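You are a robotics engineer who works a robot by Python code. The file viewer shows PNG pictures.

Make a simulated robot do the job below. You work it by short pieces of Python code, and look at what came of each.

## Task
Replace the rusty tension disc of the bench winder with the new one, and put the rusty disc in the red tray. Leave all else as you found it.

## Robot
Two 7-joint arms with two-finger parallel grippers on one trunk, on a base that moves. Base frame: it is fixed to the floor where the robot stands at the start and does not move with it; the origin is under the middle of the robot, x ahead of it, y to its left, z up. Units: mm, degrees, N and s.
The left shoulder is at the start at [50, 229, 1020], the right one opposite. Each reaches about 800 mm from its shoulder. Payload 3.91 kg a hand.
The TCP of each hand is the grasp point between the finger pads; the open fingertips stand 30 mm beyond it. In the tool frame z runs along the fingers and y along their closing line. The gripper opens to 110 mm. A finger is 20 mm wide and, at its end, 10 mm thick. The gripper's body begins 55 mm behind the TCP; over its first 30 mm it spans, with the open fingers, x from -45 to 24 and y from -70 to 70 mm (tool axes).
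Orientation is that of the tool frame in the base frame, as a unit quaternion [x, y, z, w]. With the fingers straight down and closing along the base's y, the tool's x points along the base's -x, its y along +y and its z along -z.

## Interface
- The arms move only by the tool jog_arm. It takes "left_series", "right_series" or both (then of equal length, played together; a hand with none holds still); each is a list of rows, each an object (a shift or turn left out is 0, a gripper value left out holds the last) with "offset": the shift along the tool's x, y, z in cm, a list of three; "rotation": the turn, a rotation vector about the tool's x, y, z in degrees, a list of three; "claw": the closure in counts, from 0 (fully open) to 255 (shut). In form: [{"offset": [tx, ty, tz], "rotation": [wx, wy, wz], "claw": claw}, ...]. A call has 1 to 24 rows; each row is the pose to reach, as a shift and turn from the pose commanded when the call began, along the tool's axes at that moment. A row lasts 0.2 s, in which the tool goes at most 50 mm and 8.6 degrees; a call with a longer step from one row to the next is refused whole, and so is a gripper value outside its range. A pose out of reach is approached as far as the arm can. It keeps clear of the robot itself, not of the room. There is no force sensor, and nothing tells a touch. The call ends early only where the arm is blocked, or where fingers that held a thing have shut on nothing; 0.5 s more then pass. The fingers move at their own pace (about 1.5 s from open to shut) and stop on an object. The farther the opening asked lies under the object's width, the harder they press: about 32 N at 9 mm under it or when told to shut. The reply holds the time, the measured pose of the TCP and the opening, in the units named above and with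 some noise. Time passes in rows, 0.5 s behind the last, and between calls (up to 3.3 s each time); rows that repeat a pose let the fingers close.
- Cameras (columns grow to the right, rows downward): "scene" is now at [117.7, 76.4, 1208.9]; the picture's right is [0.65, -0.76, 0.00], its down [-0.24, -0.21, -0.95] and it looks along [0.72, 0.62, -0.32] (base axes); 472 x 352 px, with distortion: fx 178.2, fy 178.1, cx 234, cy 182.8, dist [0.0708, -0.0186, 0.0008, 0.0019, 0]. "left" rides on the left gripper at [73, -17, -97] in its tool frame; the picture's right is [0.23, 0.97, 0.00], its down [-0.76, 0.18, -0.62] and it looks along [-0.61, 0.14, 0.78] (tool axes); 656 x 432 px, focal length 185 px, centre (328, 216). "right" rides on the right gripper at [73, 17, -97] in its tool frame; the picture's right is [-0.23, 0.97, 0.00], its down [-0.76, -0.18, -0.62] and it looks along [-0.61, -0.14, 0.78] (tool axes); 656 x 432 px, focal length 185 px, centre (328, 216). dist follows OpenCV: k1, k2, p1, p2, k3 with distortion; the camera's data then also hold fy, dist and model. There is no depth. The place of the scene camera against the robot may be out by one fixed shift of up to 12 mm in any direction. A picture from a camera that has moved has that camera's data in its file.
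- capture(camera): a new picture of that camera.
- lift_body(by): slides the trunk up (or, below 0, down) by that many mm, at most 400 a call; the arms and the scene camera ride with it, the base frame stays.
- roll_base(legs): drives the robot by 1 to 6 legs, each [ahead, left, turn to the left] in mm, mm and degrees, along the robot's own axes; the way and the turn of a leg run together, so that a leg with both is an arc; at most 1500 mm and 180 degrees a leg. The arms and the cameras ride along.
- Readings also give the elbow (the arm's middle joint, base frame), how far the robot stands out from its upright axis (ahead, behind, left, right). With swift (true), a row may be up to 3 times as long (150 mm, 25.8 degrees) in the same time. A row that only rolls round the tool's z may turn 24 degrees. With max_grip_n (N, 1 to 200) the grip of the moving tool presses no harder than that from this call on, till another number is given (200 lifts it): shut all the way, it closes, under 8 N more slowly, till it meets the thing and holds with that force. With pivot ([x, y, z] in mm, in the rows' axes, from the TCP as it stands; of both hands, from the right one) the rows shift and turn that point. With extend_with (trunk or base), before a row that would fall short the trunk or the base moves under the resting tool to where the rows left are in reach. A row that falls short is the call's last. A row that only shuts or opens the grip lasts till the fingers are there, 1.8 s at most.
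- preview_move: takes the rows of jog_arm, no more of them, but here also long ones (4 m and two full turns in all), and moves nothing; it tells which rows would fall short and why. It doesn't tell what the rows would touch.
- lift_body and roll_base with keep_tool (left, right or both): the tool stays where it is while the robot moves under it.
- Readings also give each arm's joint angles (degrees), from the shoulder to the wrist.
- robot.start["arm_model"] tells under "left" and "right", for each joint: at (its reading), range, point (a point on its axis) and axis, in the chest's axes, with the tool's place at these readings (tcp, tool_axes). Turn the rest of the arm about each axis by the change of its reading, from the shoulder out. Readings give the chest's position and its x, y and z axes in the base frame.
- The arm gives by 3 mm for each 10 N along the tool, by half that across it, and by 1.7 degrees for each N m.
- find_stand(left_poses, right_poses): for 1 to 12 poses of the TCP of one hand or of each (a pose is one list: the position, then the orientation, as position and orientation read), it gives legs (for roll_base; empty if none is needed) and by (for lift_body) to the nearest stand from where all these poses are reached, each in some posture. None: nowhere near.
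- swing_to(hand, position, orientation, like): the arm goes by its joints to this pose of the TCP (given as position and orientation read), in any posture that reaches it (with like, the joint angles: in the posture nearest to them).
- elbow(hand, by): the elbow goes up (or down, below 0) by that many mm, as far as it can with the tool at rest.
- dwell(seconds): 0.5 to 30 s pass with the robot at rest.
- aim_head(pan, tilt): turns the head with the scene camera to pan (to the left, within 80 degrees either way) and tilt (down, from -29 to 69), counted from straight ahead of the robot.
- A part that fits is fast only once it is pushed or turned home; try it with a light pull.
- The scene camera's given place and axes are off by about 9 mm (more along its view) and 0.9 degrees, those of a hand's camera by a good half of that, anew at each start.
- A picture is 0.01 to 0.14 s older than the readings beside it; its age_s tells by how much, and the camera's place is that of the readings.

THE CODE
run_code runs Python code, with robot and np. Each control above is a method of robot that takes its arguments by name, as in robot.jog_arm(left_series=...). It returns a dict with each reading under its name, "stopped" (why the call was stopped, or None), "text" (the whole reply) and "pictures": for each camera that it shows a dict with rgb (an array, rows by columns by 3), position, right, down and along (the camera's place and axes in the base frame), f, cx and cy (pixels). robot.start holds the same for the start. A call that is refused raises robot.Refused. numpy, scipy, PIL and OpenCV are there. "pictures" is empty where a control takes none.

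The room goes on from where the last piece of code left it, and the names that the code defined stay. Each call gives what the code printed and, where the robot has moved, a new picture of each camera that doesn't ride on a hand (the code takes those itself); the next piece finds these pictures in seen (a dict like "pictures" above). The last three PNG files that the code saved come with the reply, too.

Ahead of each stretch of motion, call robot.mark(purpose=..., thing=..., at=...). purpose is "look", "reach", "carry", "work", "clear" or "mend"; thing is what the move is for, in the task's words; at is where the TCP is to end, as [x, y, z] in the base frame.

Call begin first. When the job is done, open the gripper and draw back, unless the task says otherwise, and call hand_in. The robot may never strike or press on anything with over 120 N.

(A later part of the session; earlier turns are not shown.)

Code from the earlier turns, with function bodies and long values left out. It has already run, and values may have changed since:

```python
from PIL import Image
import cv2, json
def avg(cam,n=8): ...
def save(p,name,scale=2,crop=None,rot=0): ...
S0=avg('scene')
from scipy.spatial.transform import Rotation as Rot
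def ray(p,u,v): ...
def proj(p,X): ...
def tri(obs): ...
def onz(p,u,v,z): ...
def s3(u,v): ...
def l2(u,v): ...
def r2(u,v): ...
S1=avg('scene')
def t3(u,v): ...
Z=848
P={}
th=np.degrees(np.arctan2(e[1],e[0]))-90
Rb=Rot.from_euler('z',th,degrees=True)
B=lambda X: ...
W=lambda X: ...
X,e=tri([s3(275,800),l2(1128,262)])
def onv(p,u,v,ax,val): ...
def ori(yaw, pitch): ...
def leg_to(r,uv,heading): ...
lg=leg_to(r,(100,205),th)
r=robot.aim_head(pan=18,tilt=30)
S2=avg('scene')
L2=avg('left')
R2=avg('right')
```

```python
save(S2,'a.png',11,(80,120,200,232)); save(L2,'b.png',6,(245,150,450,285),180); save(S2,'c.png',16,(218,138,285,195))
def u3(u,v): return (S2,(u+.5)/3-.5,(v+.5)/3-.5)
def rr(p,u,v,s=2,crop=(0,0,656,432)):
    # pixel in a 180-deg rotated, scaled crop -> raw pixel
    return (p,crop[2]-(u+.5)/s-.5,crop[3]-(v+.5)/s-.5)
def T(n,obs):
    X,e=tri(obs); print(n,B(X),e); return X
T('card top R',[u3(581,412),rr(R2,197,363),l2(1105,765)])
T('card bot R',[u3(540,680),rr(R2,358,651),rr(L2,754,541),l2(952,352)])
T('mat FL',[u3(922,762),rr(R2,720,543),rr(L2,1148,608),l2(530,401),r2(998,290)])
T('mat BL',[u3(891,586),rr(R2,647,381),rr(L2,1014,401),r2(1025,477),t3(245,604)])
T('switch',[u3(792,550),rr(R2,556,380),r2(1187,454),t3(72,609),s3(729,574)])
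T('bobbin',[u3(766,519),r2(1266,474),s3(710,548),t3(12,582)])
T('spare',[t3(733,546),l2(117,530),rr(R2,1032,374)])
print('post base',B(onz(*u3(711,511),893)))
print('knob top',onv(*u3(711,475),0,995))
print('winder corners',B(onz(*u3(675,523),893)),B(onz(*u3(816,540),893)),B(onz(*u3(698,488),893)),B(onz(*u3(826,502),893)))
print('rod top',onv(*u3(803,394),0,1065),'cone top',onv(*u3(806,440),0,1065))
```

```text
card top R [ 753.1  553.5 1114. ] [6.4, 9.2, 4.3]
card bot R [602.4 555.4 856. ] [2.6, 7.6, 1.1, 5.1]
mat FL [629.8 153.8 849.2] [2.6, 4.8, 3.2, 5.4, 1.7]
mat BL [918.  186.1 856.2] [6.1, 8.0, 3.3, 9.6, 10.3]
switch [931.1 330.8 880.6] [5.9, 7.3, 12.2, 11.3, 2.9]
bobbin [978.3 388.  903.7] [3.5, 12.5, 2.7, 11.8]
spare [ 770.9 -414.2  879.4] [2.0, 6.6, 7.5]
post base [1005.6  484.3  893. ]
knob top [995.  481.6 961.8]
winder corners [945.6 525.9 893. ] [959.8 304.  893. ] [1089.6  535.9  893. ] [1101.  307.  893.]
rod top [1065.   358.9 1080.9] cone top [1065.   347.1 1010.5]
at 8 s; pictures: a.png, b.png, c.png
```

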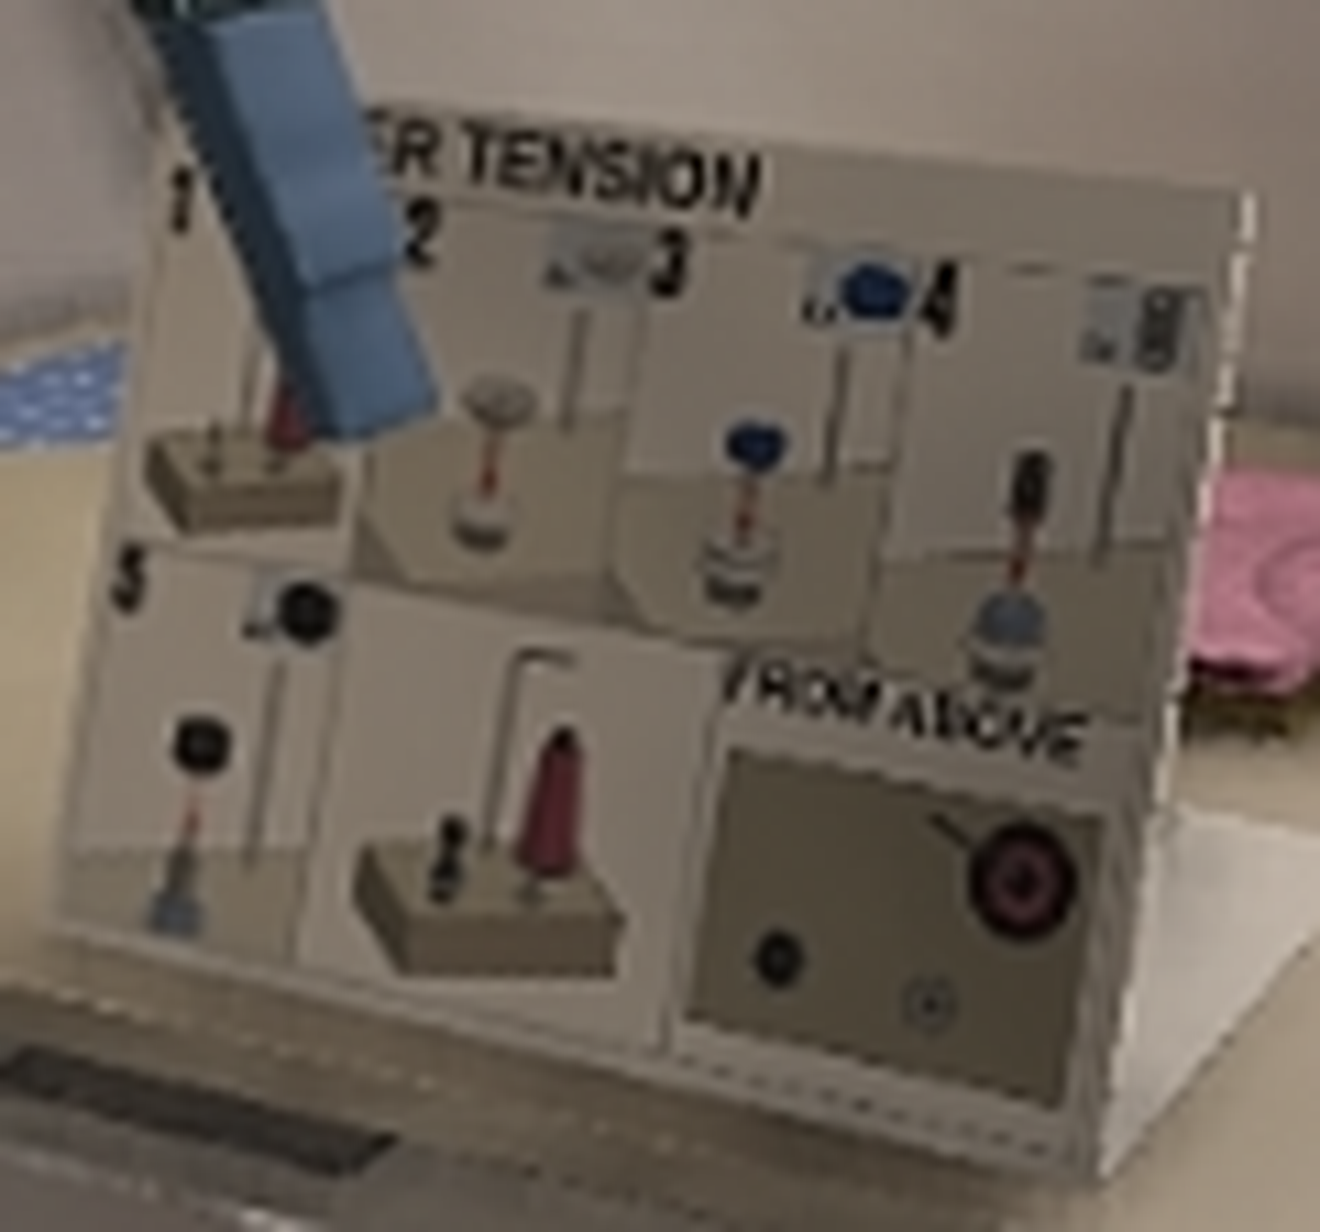

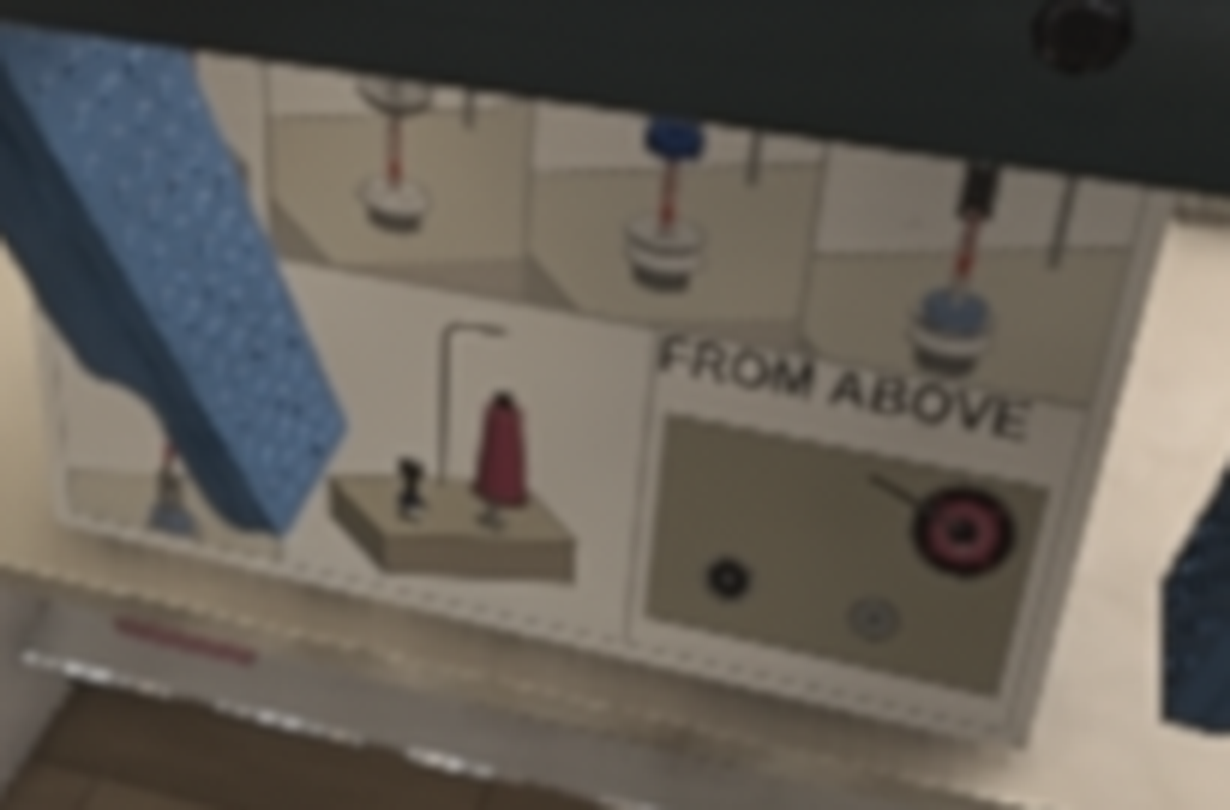

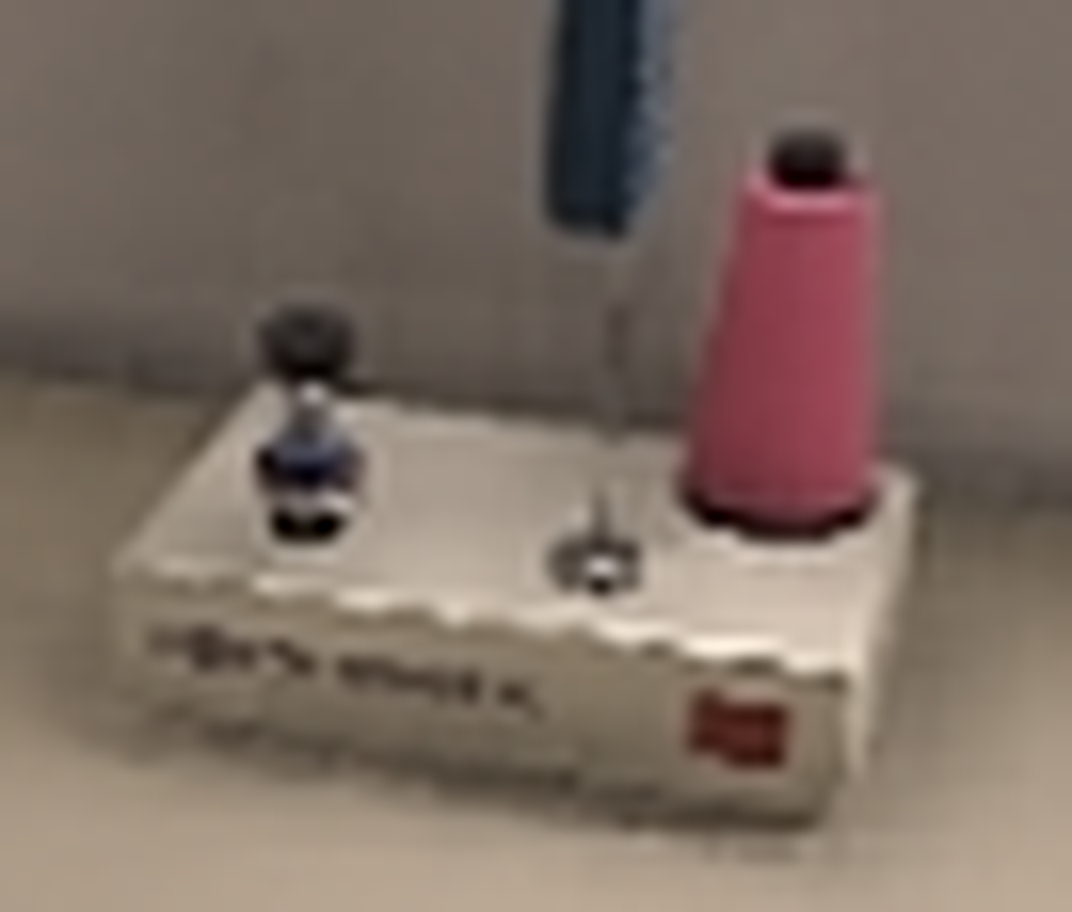

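```python
from scipy.optimize import least_squares
AM=robot.start['arm_model']
def fk(side,q):
    m=AM[side]; R=np.eye(3); t=np.zeros(3); pts=[]
    for i in range(7):
        p=np.array(m['point'][i]); a=np.array(m['axis'][i]); a=a/np.linalg.norm(a)
        pts.append(R@p+t)
        Ri=Rot.from_rotvec(a*np.radians(q[i]-m['at'][i])).as_matrix()
        t=t+R@(p-Ri@p); R=R@Ri
    return R@np.array(m['tcp'])+t, R@np.array(m['tool_axes']).T, np.array(pts)
def ik(side,p,Rm,q0):
    lo,hi=np.array(AM[side]['range']).T
    def f(q):
        a,b,_=fk(side,q)
        return np.r_[a-p,Rot.from_matrix(b@Rm.T).as_rotvec()*300,(q-q0)*0.005,((q-(lo+hi)/2)/((hi-lo)/2))**5*0.6]
    s=least_squares(f,np.clip(q0,lo+.1,hi-.1),bounds=(lo,hi)); return s.x,np.linalg.norm(s.fun[:6])
def test(bu,bv,hd,cz,targets,side='right'):
    Rc=Rot.from_euler('z',hd,degrees=True); c=np.array([bu,bv,cz]); q=np.array(AM[side]['at'])
    for n,p,yaw in targets:
        q,e=ik(side,Rc.inv().apply(np.array(p)-c),(Rc.inv()*ori(yaw,0)).as_matrix(),q)
        print(' ',n,q,round(e,1),'elbow',Rc.apply(fk(side,q)[2][3])+c)
tg=[('posthi',(975,475,1060),0),('post',(975,475,938),0),('mat',(870,120,882),0),('tray',(1075,110,890),0),('mid',(900,-200,980),-30),('spare',(771,-414,900),-50)]
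for st in [(390,220,40,1120),(390,220,30,1120),(390,200,35,1170),(380,220,45,1120)]:
    print(st); test(*st,tg)
    Rc=Rot.from_euler('z',st[2],degrees=True); print('  left hand',Rc.apply([390,440,47])+[st[0],st[1],st[3]],'right hand',Rc.apply([453,45,72])+[st[0],st[1],st[3]])
poses=[list(W(p))+list(ori(th+y,0).as_quat()) for n,p,y in tg]
print(robot.find_stand(right_poses=poses)['text'])
```

```text
(390, 220, 40, 1120)
  posthi [ 107.3   16.9 -101.5   45.   -73.9   97.3 -112.6] 0.0 elbow [ 843.4  208.3 1206.3]
  post [  96.5   20.4 -103.    52.8  -78.6   85.2 -108.8] 0.0 elbow [ 860.   198.  1149.2]
  mat [  87.1   93.7  -97.5  128.4  -96.4   81.7 -104.8] 0.0 elbow [ 774.9 -161.5 1117.4]
  tray [  87.5   73.8  -94.2   77.   -89.2   83.4 -136.8] 0.0 elbow [ 844.   -79.4 1114. ]
  mid [  75.9  129.9  -78.1   98.3  -81.    89.7 -140.7] 0.0 elbow [ 600.8 -229.1 1168.7]
  spare [  82.5  140.5 -100.2   67.6  -78.7   78.4 -164.6] 0.0 elbow [ 539.4 -230.7 1146.3]
  left hand [ 405.9  807.7 1167. ] right hand [ 708.1  545.7 1192. ]
(390, 220, 30, 1120)
  posthi [ 102.2  -11.   -84.6    7.6  -91.4  101.7 -131. ] 6.3 elbow [ 762.4  261.6 1185.5]
  post [  90.7  -14.1  -87.7    2.   -92.    91.3 -133.9] 4.7 elbow [ 756.6  276.7 1124.6]
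  mat [  81.2   17.8 -122.5    2.   -54.7  103.9 -166.3] 234.4 elbow [ 842.8  126.1 1063.6]
  tray [  85.4   24.   -91.     2.   -87.2   92.4 -172. ] 66.0 elbow [ 853.2   98.3 1096.2]
  mid [  73.4  113.9  -71.8   97.3  -83.    92.1 -135.4] 0.0 elbow [ 605.  -256.5 1156.9]
  spare [  82.4  129.6  -96.6   73.5  -81.7   79.5 -157.1] 0.0 elbow [ 517.  -261.7 1141.9]
  left hand [ 507.7  796.1 1167. ] right hand [ 759.8  485.5 1192. ]
(390, 200, 35, 1170)
  posthi [  98.9    0.9  -95.3   25.1  -81.6   95.9 -120.9] 0.0 elbow [ 805.2  229.2 1216.2]
  post [  87.7    2.9  -97.    29.3  -84.9   84.5 -118.7] 0.0 elbow [ 814.1  222.5 1155. ]
  mat [  78.5   78.9  -97.4  121.6 -102.    75.4 -100.6] 0.0 elbow [ 797.8 -160.7 1151.7]
  tray [  80.3   60.8  -92.1   69.1  -90.7   78.4 -136.6] 0.0 elbow [ 848.   -77.5 1140.7]
  mid [  74.9  120.9  -83.5  102.   -83.8   82.1 -133.9] 0.0 elbow [ 608.8 -263.6 1209.2]
  spare [  82.5  134.8 -107.4   75.4  -78.6   69.6 -157.3] 0.0 elbow [ 528.9 -267.1 1190.9]
  left hand [ 457.1  784.1 1217. ] right hand [ 735.3  496.7 1242. ]
(380, 220, 45, 1120)
  posthi [ 108.7   26.  -102.7   51.8  -74.2   97.  -110.2] 0.0 elbow [ 854.5  202.8 1207.9]
  post [  97.4   29.4 -103.6   58.7  -79.3   84.9 -106.9] 0.0 elbow [ 869.4  194.5 1151.2]
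  mat [  85.4  102.1  -96.4  129.2  -96.2   80.9 -107.5] 0.0 elbow [ 762.2 -156.2 1121.5]
  tray [  85.8   81.1  -92.4   77.9  -89.2   83.4 -138.3] 0.0 elbow [ 839.3  -73.4 1114.2]
  mid [  77.8  135.2  -80.4   95.7  -81.3   90.1 -143.8] 0.0 elbow [ 599.7 -212.9 1166.8]
  spare [  82.7  143.4 -102.1   61.8  -76.8   78.4 -168.5] 0.0 elbow [ 552.5 -215.2 1145.9]
  left hand [ 344.6  806.9 1167. ] right hand [ 668.5  572.1 1192. ]
legs: [[225.0, -150.0, 0.0], [0.0, 0.0, 90.0]]
by: 0.0
at 8 s; pictures: scene
```

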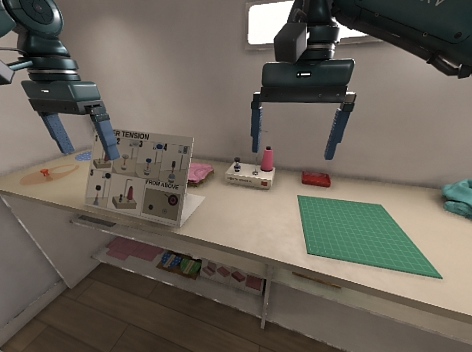

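```python
r=robot.capture(camera='scene'); x0,y0,h0=r['robot x, y, heading']
for u in (1000,1060,1120,1180,1250,1350):
  for two in (0,1):
    poses=[list(W([u,475,1000]))+list(ori(th,0).as_quat())]
    kw=dict(right_poses=poses)
    if two: kw['left_poses']=[list(W([u-250,600,1180]))+list(ori(th,0).as_quat())]
    r=robot.find_stand(**kw)
    if r.get('legs'):
        l=r['legs']; p=np.array([x0,y0,0])+Rot.from_euler('z',h0,degrees=True).apply([l[0][0],l[0][1],0])
        print(u,two,l,r['by'],B(p))
    else: print(u,two,r['text'])
```

```text
Traceback (most recent call last):
  File "code10", line 2, in <module>
    r=robot.capture(camera='scene'); x0,y0,h0=r['robot x, y, heading']
                                              ~^^^^^^^^^^^^^^^^^^^^^^^
KeyError: 'robot x, y, heading'
at 8 s; pictures: none, as the robot has not moved
```

```python
print(r.keys(), r['text'])
x0,y0,h0=32.4, 224.8, 17.9
for u in (1000,1060,1120,1180,1250,1350):
  for two in (0,1):
    poses=[list(W([u,475,1000]))+list(ori(th,0).as_quat())]
    kw=dict(right_poses=poses)
    if two: kw['left_poses']=[list(W([u-250,600,1180]))+list(ori(th,0).as_quat())]
    r=robot.find_stand(**kw)
    if r.get('legs'):
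        l=r['legs']; p=np.array([x0,y0,0])+Rot.from_euler('z',h0,degrees=True).apply([l[0][0],l[0][1],0])
        print(u,two,l,r['by'],B(p))
    else: print(u,two,r['text'])
```

```text
dict_keys(['stopped', 'text', 'taken', 'pictures']) taken
1000 0 [[225.0, 225.0, 0.0], [0.0, 0.0, 60.0]] 0.0 [321.6 431.4   0. ]
1000 1 [[300.0, 300.0, 0.0], [0.0, 0.0, 15.0]] 100.0 [396.1 507.    0. ]
1060 0 [[300.0, 225.0, 0.0], [0.0, 0.0, 90.0]] 0.0 [396.6 432.    0. ]
1060 1 legs: None
by: None
1120 0 [[300.0, 225.0, 0.0], [0.0, 0.0, 90.0]] 0.0 [396.6 432.    0. ]
1120 1 legs: None
by: None
1180 0 [[300.0, 225.0, 0.0], [0.0, 0.0, 90.0]] 0.0 [396.6 432.    0. ]
1180 1 legs: None
by: None
1250 0 legs: None
by: None
1250 1 legs: None
by: None
1350 0 legs: None
by: None
1350 1 legs: None
by: None
at 8 s; pictures: scene
```

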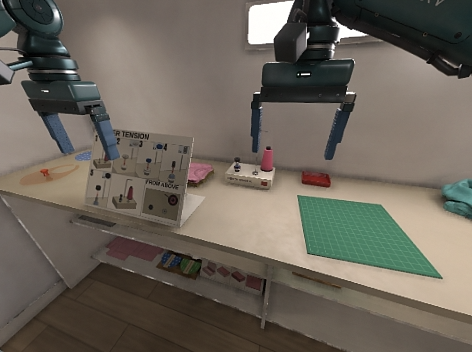

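```python
robot.mark(purpose="reach",thing="the knob of the bench winder",at=[float(a) for a in W([700,545,1192])])
lg=leg_to({'robot x, y, heading':(x0,y0,h0)},(385,218),th+41); print(lg)
r=robot.roll_base(legs=[lg]); print(r['stopped'])
r=robot.aim_head(pan=-30,tilt=35); print(r['text']); last=r
print(B(r['right_position']),B(r['chest position']))
S3=avg('scene'); L3=avg('left'); R3=avg('right')
save(S3,'a.png',3); save(L3,'b.png',2,rot=180); save(R3,'c.png',2,rot=180)
```

```text
[278.58007466514323, -90.8737836038568, 40.56137351298974]
None
time_s: 11.7
left_position: [137.7, 887.6, 1166.1]
left_orientation: [-0.488, 0.873, 0.0, 0.0]
left_gripper_width: 110.0
left_joint angles: [-11.5, 122.4, 26.4, 89.0, 122.1, -101.5, 13.2]
left_elbow: [-56.4, 665.0, 1285.1]
right_position: [508.8, 731.9, 1192.7]
right_orientation: [-0.487, 0.873, 0.0, 0.0]
right_gripper_width: 109.8
right_joint angles: [114.2, -1.5, -73.8, 58.9, -75.7, 114.8, -112.9]
right_elbow: [649.2, 499.4, 1251.1]
trunk travel left (down, up): [-340.0, 163.0]
robot x, y, heading: [303.2, 327.1, 58.3]
stands out: [498.0, 295.0, 553.0, 295.0]
chest position: [303.6, 327.1, 1120.5]
chest axes: [[0.5242, 0.8516, 0.0], [-0.8516, 0.5242, 0.0], [0.0, 0.0, 1.0]]
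head pan, tilt: [-30.0, 35.0]
[ 705.   545.5 1192.7] [ 387.8  220.9 1120.5]
at 12 s; pictures: scene, a.png, b.png, c.png
```

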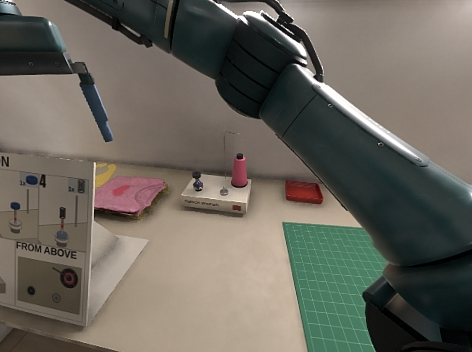

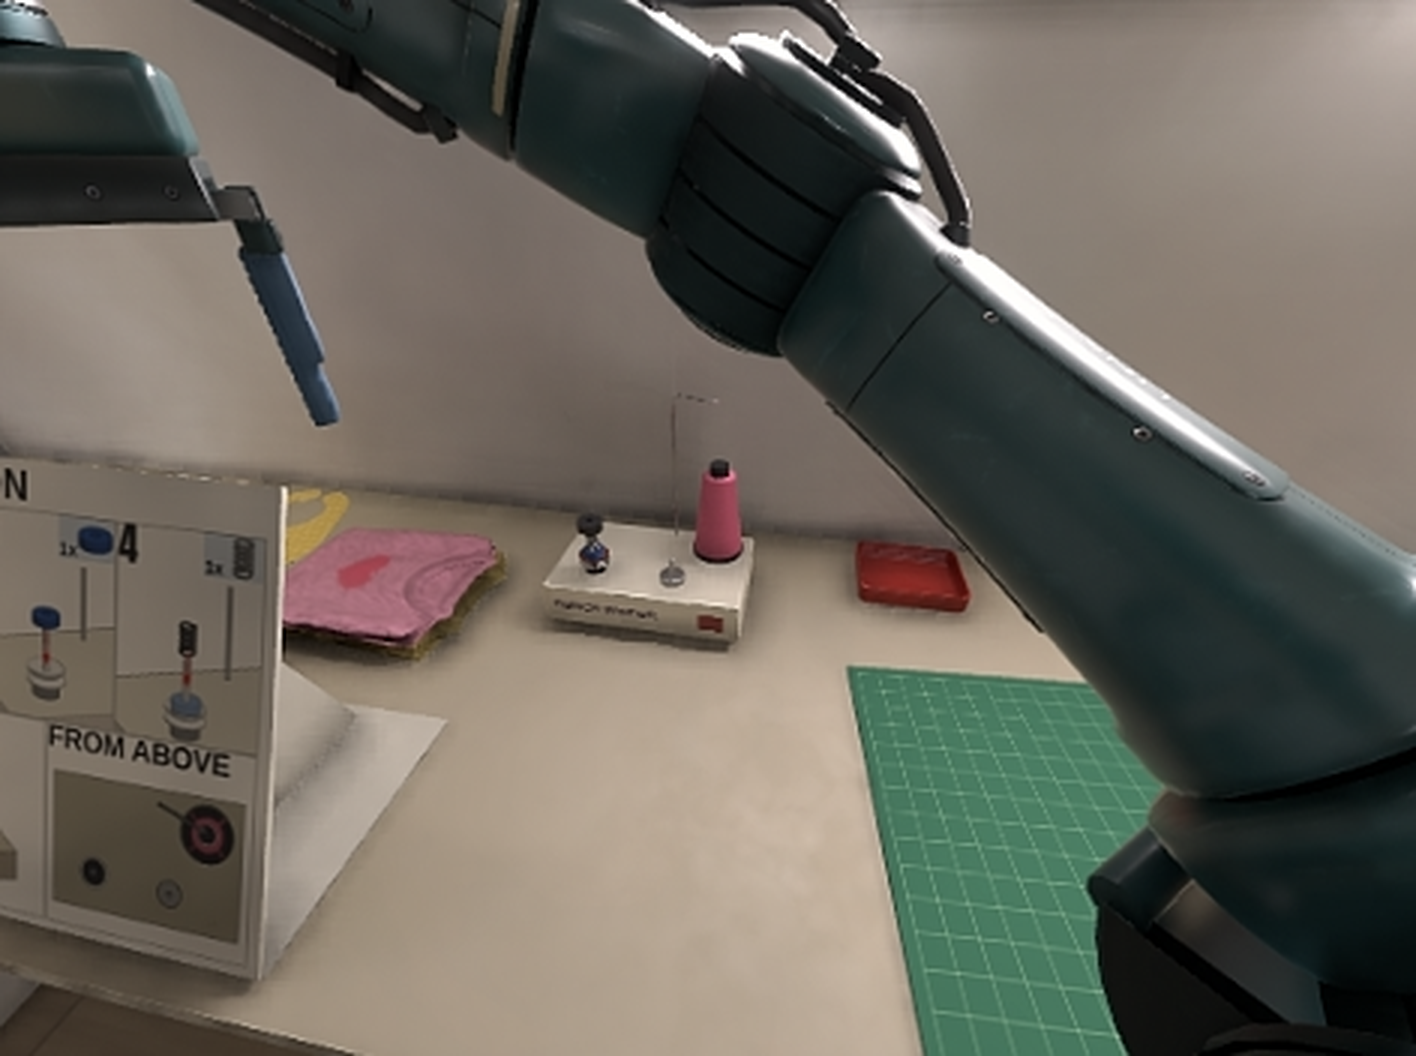

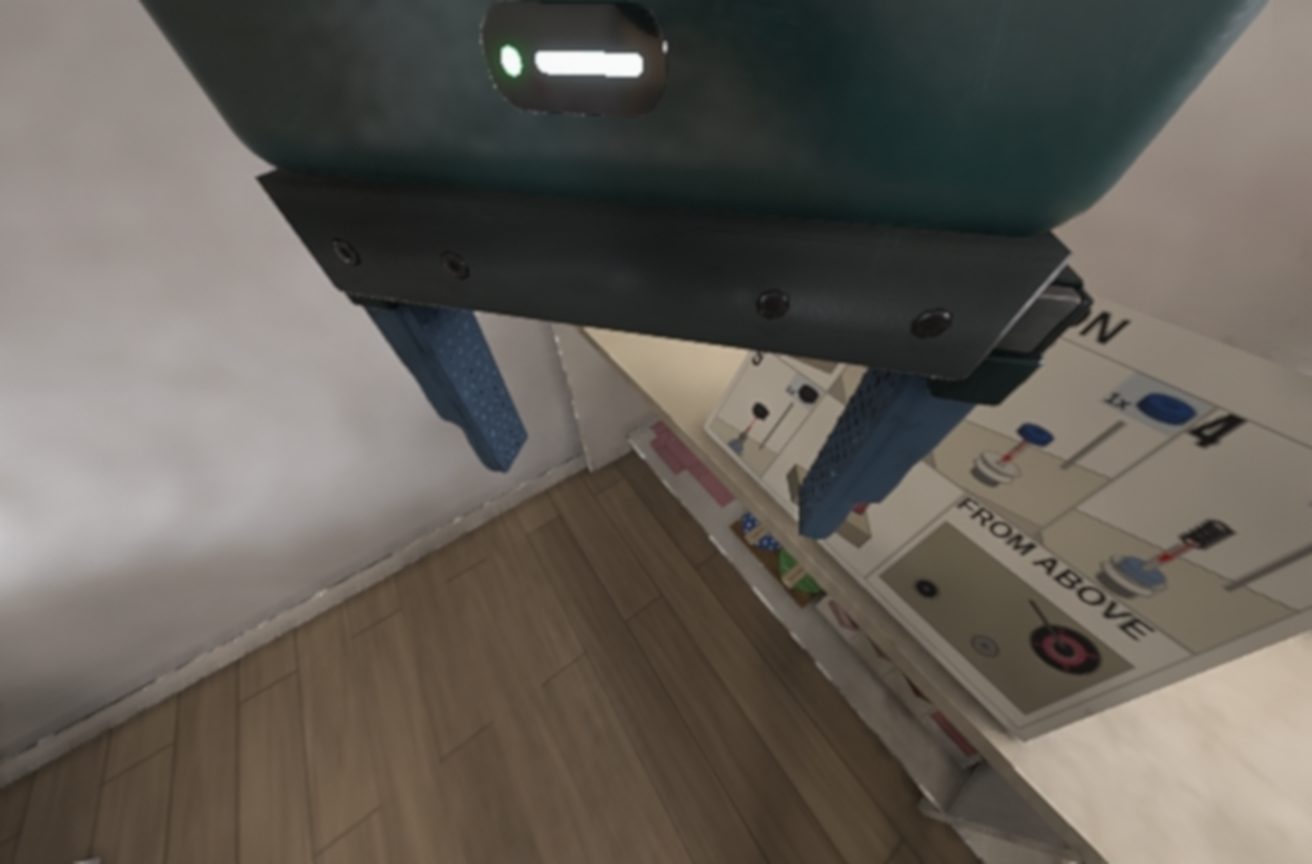

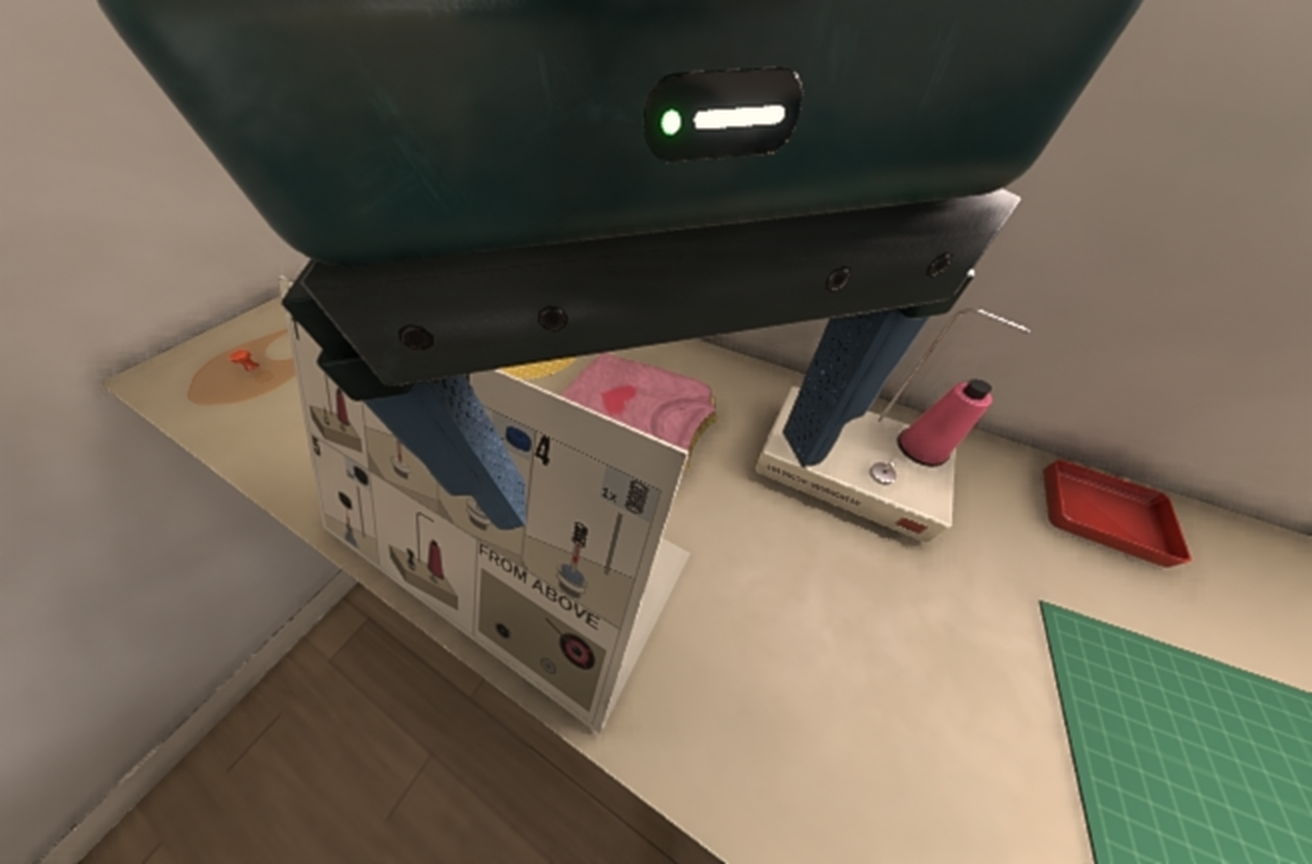

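```python
from scipy.spatial.transform import Slerp
def v3(u,v): return (S3,(u+.5)/3-.5,(v+.5)/3-.5)
T('bobbin',[v3(672,574),rr(R3,882,472),r2(1266,474)])
T('knob',[v3(590,521),u3(711,476),(S0,222.0,171)])
T('rod top',[v3(678,396),rr(R3,977,310)]); T('rod end',[v3(718,401),rr(R3,1030,331)]); T('rod base',[v3(677,536),rr(R3,879,420)])
T('cone top',[v3(719,465),rr(R3,979,386)]); T('card top',[v3(287,488),rr(R3,687,452)])
T('mat BL',[rr(R2,647,381),rr(R3,1040,601),r2(1025,477)])
ST=dict(p=B(last['right_position']),R=Rb.inv()*Rot.from_quat(last['right_orientation']))
LOG=[]
def claw(w): return float(np.clip(round(255*(1-w/110)),0,255))
def mkrows(poses):
    rows=[]
    for p,R,w in poses:
        d=dict(offset=[float(a) for a in ST['R'].inv().apply(np.array(p,float)-ST['p'])/10],rotation=[float(a) for a in (ST['R'].inv()*R).as_rotvec(degrees=True)])
        if w is not None: d['claw']=int(claw(w))
        rows.append(d)
    return rows
def meas(r):
    return B(r['right_position']),Rb.inv()*Rot.from_quat(r['right_orientation'])
def run(poses,**kw):
    global last
    r=robot.jog_arm(right_series=mkrows(poses),**kw); last=r
    ST['p']=np.array(poses[-1][0],float); ST['R']=poses[-1][1]
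    p,R=meas(r); LOG.append((ST['p'].copy(),ST['R'],r))
    print('t',r['time_s'],'stop',r['stopped'],'cmd',ST['p'],'meas',p,'rot err',np.round((R*ST['R'].inv()).as_rotvec(degrees=True),2).tolist(),'w',r['right_gripper_width'],'q',r['right_joint angles'],'chest z',r['chest position'][2])
    return r
def path(wps,R1=None,w=None,vmax=42,rad=40,acc=16,vend=None,wfrom=0.0,rs=(0,1)):
    """rounded polyline from the commanded pose through wps; vmax mm/row, acc mm/row^2"""
    pts=[ST['p']]+[np.array(a,float) for a in wps]
    R1=R1 if R1 is not None else ST['R']
    dense=[pts[0]]
    rads=rad if hasattr(rad,'__len__') else [rad]*len(pts)
    for i in range(1,len(pts)-1):
        a,b,c=pts[i-1:i+2]; la=np.linalg.norm(b-a); lc=np.linalg.norm(c-b)
        ra=min(rads[i-1],la*(1 if i==1 else .5)); rc=min(rads[i-1],lc*(1 if i==len(pts)-2 else .5))
        p0=b+(a-b)/la*ra; p2=b+(c-b)/lc*rc
        for t in np.linspace(0,1,15): dense.append((1-t)**2*p0+2*t*(1-t)*b+t*t*p2)
    dense.append(pts[-1]); dense=np.array(dense)
    s=np.r_[0,np.cumsum(np.linalg.norm(np.diff(dense,axis=0),axis=1))]; L=max(s[-1],1e-3)
    ang=np.degrees((R1*ST['R'].inv()).magnitude())
    if ang>1e-3: vmax=min(vmax,7.8*L*(rs[1]-rs[0])/ang)
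    g=np.linspace(0,L,801); gm=(g[1:]+g[:-1])/2
    v=np.minimum(vmax,np.minimum(np.sqrt(2*acc*gm),np.sqrt(2*(vend or acc)*(L-gm))))
    t=np.r_[0,np.cumsum(np.diff(g)/v)]; n=max(1,int(np.ceil(t[-1])))
    ss=np.interp(np.arange(1,n+1)/n*t[-1],t,g)
    sl=Slerp([0,1],Rot.concatenate([ST['R'],R1]))
    out=[]
    for x in ss:
        f=np.clip((x/L-rs[0])/(rs[1]-rs[0]),0,1)
        out.append((np.array([np.interp(x,s,dense[:,k]) for k in range(3)]),sl(f),w if x/L>=wfrom else None))
    out[-1]=(pts[-1],R1,w)
    return out
def mark(pu,thing,p): robot.mark(purpose=pu,thing=thing,at=[float(a) for a in W(np.array(p,float))])
def shot(n=8):
    p=avg('right',n); p['tcp'],p['R']=meas(last); p['w']=last['right_gripper_width']; return p
R0d=ori(0,0)
ps=path([(860,470,1160),(915,470,1020)],R0d,w=52,rad=70)
print(len(ps),robot.preview_move(right_series=mkrows(ps))['text'])
mark('reach','the knob of the bench winder',(915,470,1020))
run(ps)
H1=shot(); save(H1,'a.png',2,rot=180)
```

```text
bobbin [984.7 382.  898.9] [6.2, 4.1, 5.7]
knob [997.4 482.7 956.7] [0.7, 2.2, 1.7]
rod top [1045.   387.8 1089.5] [0.5, 0.5]
rod end [1035.1  345.  1088.9] [1.2, 1.2]
rod base [1059.   396.5  909.2] [2.5, 2.5]
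cone top [1038.1  343.  1018.5] [0.4, 0.4]
card top [ 750.9  552.2 1121.3] [0.5, 0.5]
mat BL [932.8 180.3 844.9] [4.3, 2.8, 4.2]
10 every row is in reach
t 14.2 stop None cmd [ 915.  470. 1020.] meas [ 914.7  472.5 1021. ] rot err [-0.1, 0.13, -0.21] w 52.4 q [105.8, 25.3, -100.4, 69.0, -75.4, 91.9, -96.3] chest z 1119.8
at 14 s; pictures: scene, a.png
```

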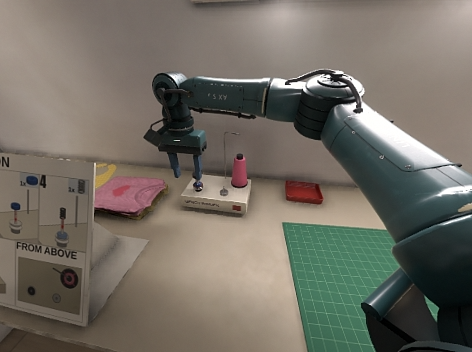

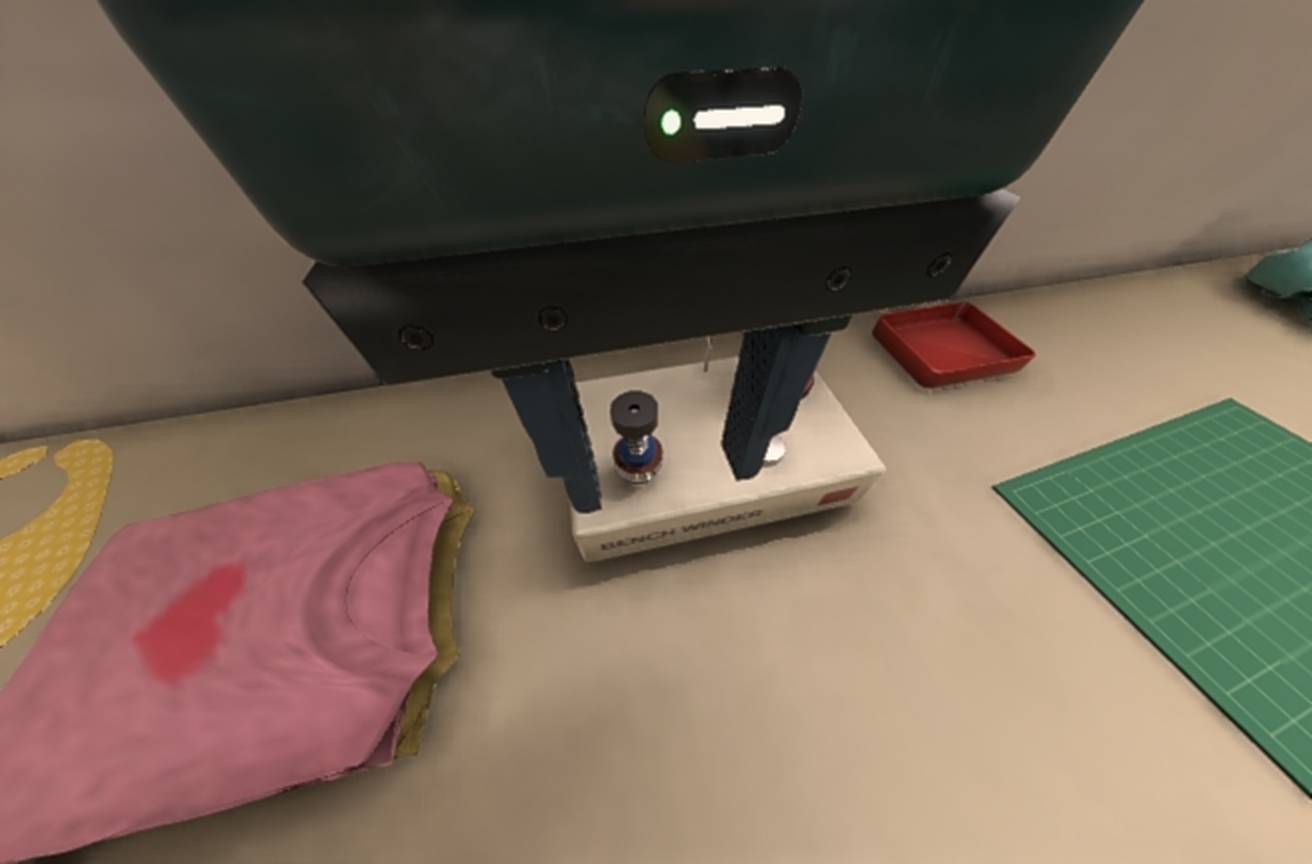

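```python
from PIL import ImageDraw
def zoom(p,name,c,half=(40,40),s=12,curves=(),gamma=0.75,pts=()):
    """180-deg rotated zoom round raw pixel c; returns function mapping zoom px -> raw obs"""
    x0,y0=int(round(c[0]))-half[0],int(round(c[1]))-half[1]; x1,y1=x0+2*half[0],y0+2*half[1]
    a=(np.clip(np.asarray(p['rgb'],float)/255,0,1)**gamma*255).astype('uint8')
    im=Image.fromarray(a).crop((x0,y0,x1,y1)).resize((2*half[0]*s,2*half[1]*s),Image.BICUBIC).rotate(180)
    d=ImageDraw.Draw(im)
    f=lambda uv:((x1-.5-uv[0])*s-.5,(y1-.5-uv[1])*s-.5)
    for cv,col in curves: d.line([f(uv) for uv in cv],fill=col,width=1)
    for uv,col in pts:
        x,y=f(uv); d.line([(x-6,y),(x+6,y)],fill=col); d.line([(x,y-6),(x,y+6)],fill=col)
    im.save(name)
    return lambda u,v:(p,x1-(u+.5)/s-.5,y1-(v+.5)/s-.5)
H1b=shot()
print(H1['position'],H1b['position'],B(H1b['position']),H1['tcp'],H1['R'].inv().apply(B(H1b['position'])-H1['tcp']),np.abs(H1['rgb']-H1b['rgb']).mean())
z1=zoom(H1,'a.png',(337,213),(30,34),16)
z1b=zoom(H1,'b.png',(320,215),(90,65),8)
```

```text
[ 655.7  719.  1117.6] [ 655.7  719.  1117.6] [ 841.2  489.1 1117.6] [ 914.7  472.5 1021. ] [ 73.8  16.2 -96.5] 1.5980516093138362
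at 14 s; pictures: a.png, b.png
```

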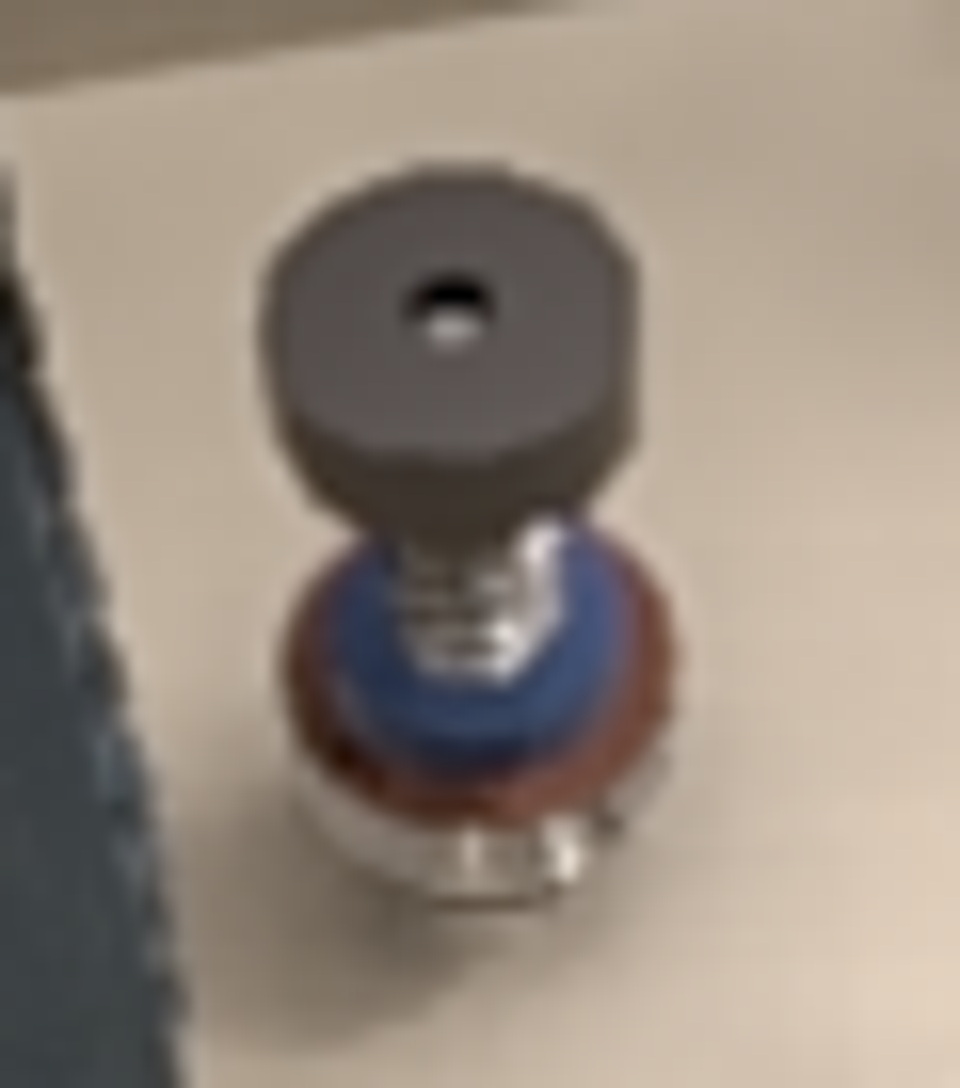

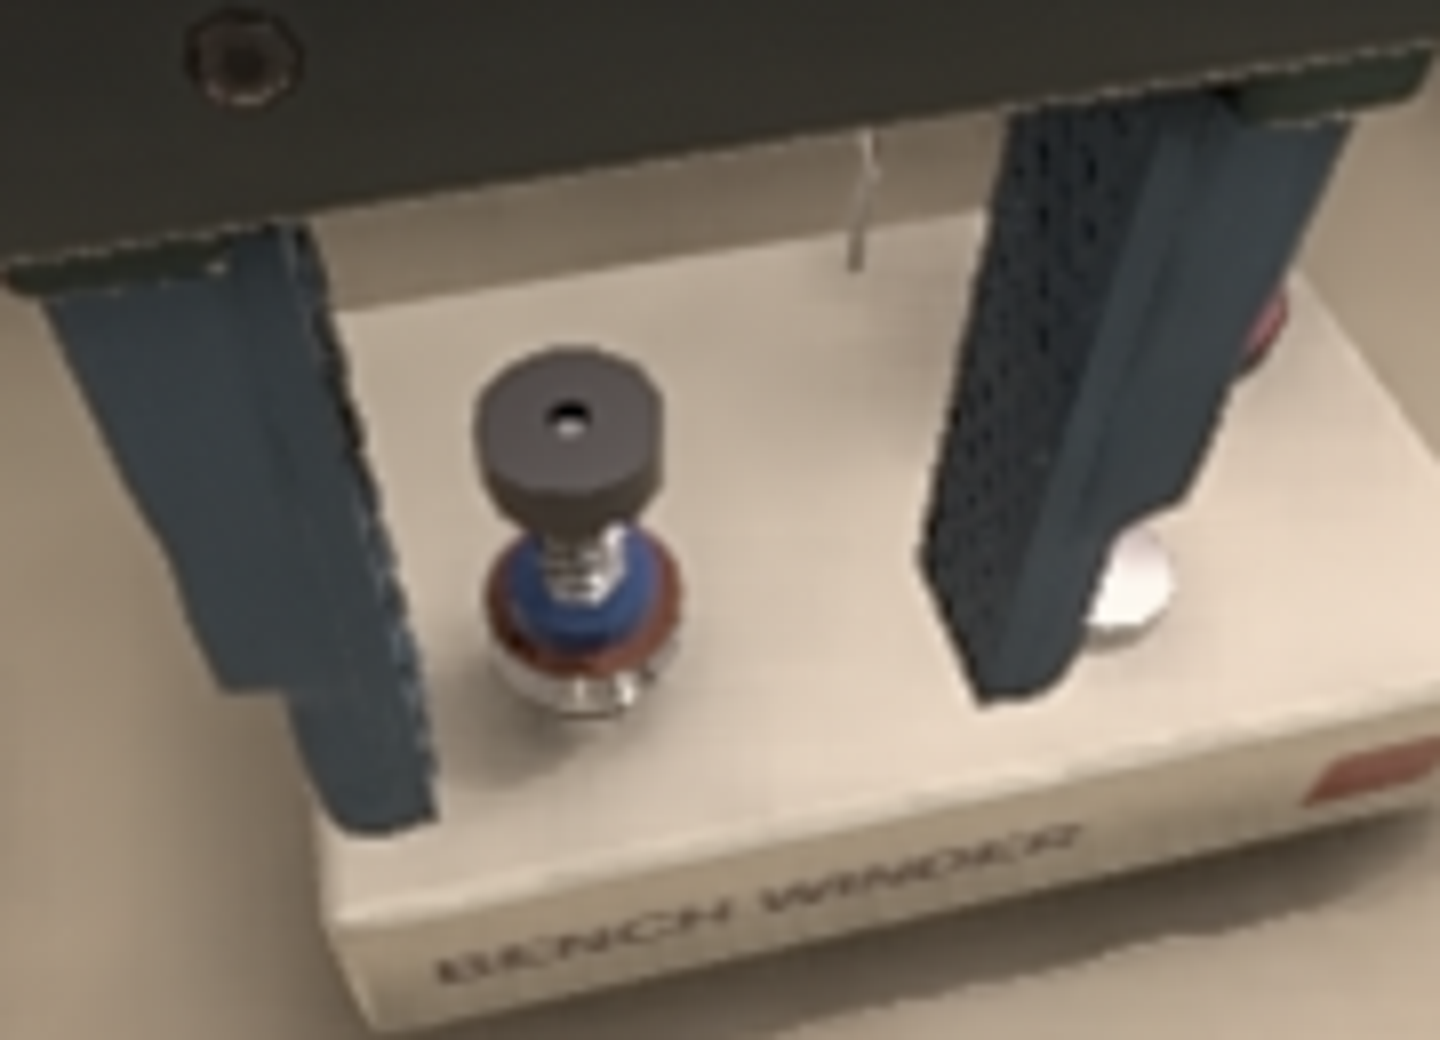

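```python
def sheet(items,name,half=14,s=12,cols=4,gamma=0.6):
    """items: list of (label,p,u,v) raw px; tile zooms with a cross at the guess"""
    n=len(items); rows=(n+cols-1)//cols; T_=2*half*s
    out=Image.new('RGB',(cols*T_,rows*T_))
    for i,(lb,p,u,v) in enumerate(items):
        a=(np.clip(np.asarray(p['rgb'],float)/255,0,1)**gamma*255).astype('float32')
        M=np.array([[-1/s,0,u+(T_/2)/s],[0,-1/s,v+(T_/2)/s]])
        t=cv2.warpAffine(a,M,(T_,T_),flags=cv2.INTER_CUBIC|cv2.WARP_INVERSE_MAP)
        im=Image.fromarray(np.clip(t,0,255).astype('uint8')); d=ImageDraw.Draw(im); c=T_/2
        d.line([(c-8,c),(c+8,c)],fill='red'); d.line([(c,c-8),(c,c+8)],fill='red'); d.text((4,4),lb,fill='yellow'); d.rectangle((0,0,T_-1,T_-1),outline='white')
        out.paste(im,((i%cols)*T_,(i//cols)*T_))
    out.save(name)
def toolcam(p,Rm,tcp):
    return dict(position=Rm.inv().apply(B(p['position'])-tcp),**{k:Rm.inv().apply(B(p[k])) for k in('right','down','along')},f=p['f'],cx=p['cx'],cy=p['cy'])
TC=toolcam(H1,H1['R'],H1['tcp']); print({k:np.round(v,4).tolist() for k,v in TC.items()})
TC['position']=np.array([73,17,-97.])
def fing(cam,w):
    cs=[]
    for sg in(1,-1):
        cs.append((proj(cam,[(10,sg*w/2,-30),(10,sg*w/2,30),(-10,sg*w/2,30),(-10,sg*w/2,-30)]),'red'))
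        cs.append((proj(cam,[(10,sg*w/2,30),(10,sg*(w/2+10),30),(10,sg*(w/2+10),10)]),'yellow'))
    return cs
za=zoom(R3,'a.png',(335,222),(135,65),6,fing(TC,109.8),gamma=.6)
zb=zoom(H1,'b.png',(325,220),(90,55),9,fing(TC,52.4),gamma=.6)
T('knob',[v3(590,519),z1(452,312)])
T('rod base',[rr(R3,879,420),z1b(855,270)])
T('corner FR',[rr(R3,952,527),rr(H1,886,469)])
T('corner FL',[rr(R3,755,459),rr(H1,573,537)])
T('mat BL',[rr(R3,1040,601),rr(H1,993,487)])
T('switch',[rr(R3,910,525),rr(H1,835,497)])
```

```text
{'position': [73.7808, 16.1853, -96.4596], 'right': [-0.2273, 0.9738, -0.0009], 'down': [-0.7613, -0.1782, -0.6234], 'along': [-0.6073, -0.141, 0.7819], 'f': 184.6, 'cx': 328.0, 'cy': 216.0}
knob [967.7 469.3 977. ] [1.3, 1.3]
rod base [1033.5  403.7  932.1] [2.5, 2.5]
corner FR [936.1 306.5 909.3] [1.5, 1.5]
corner FL [956.  522.6 865.8] [1.6, 1.6]
mat BL [922.  196.1 864. ] [1.0, 1.0]
switch [932.3 338.2 889.8] [1.1, 1.1]
at 14 s; pictures: a.png, b.png
```

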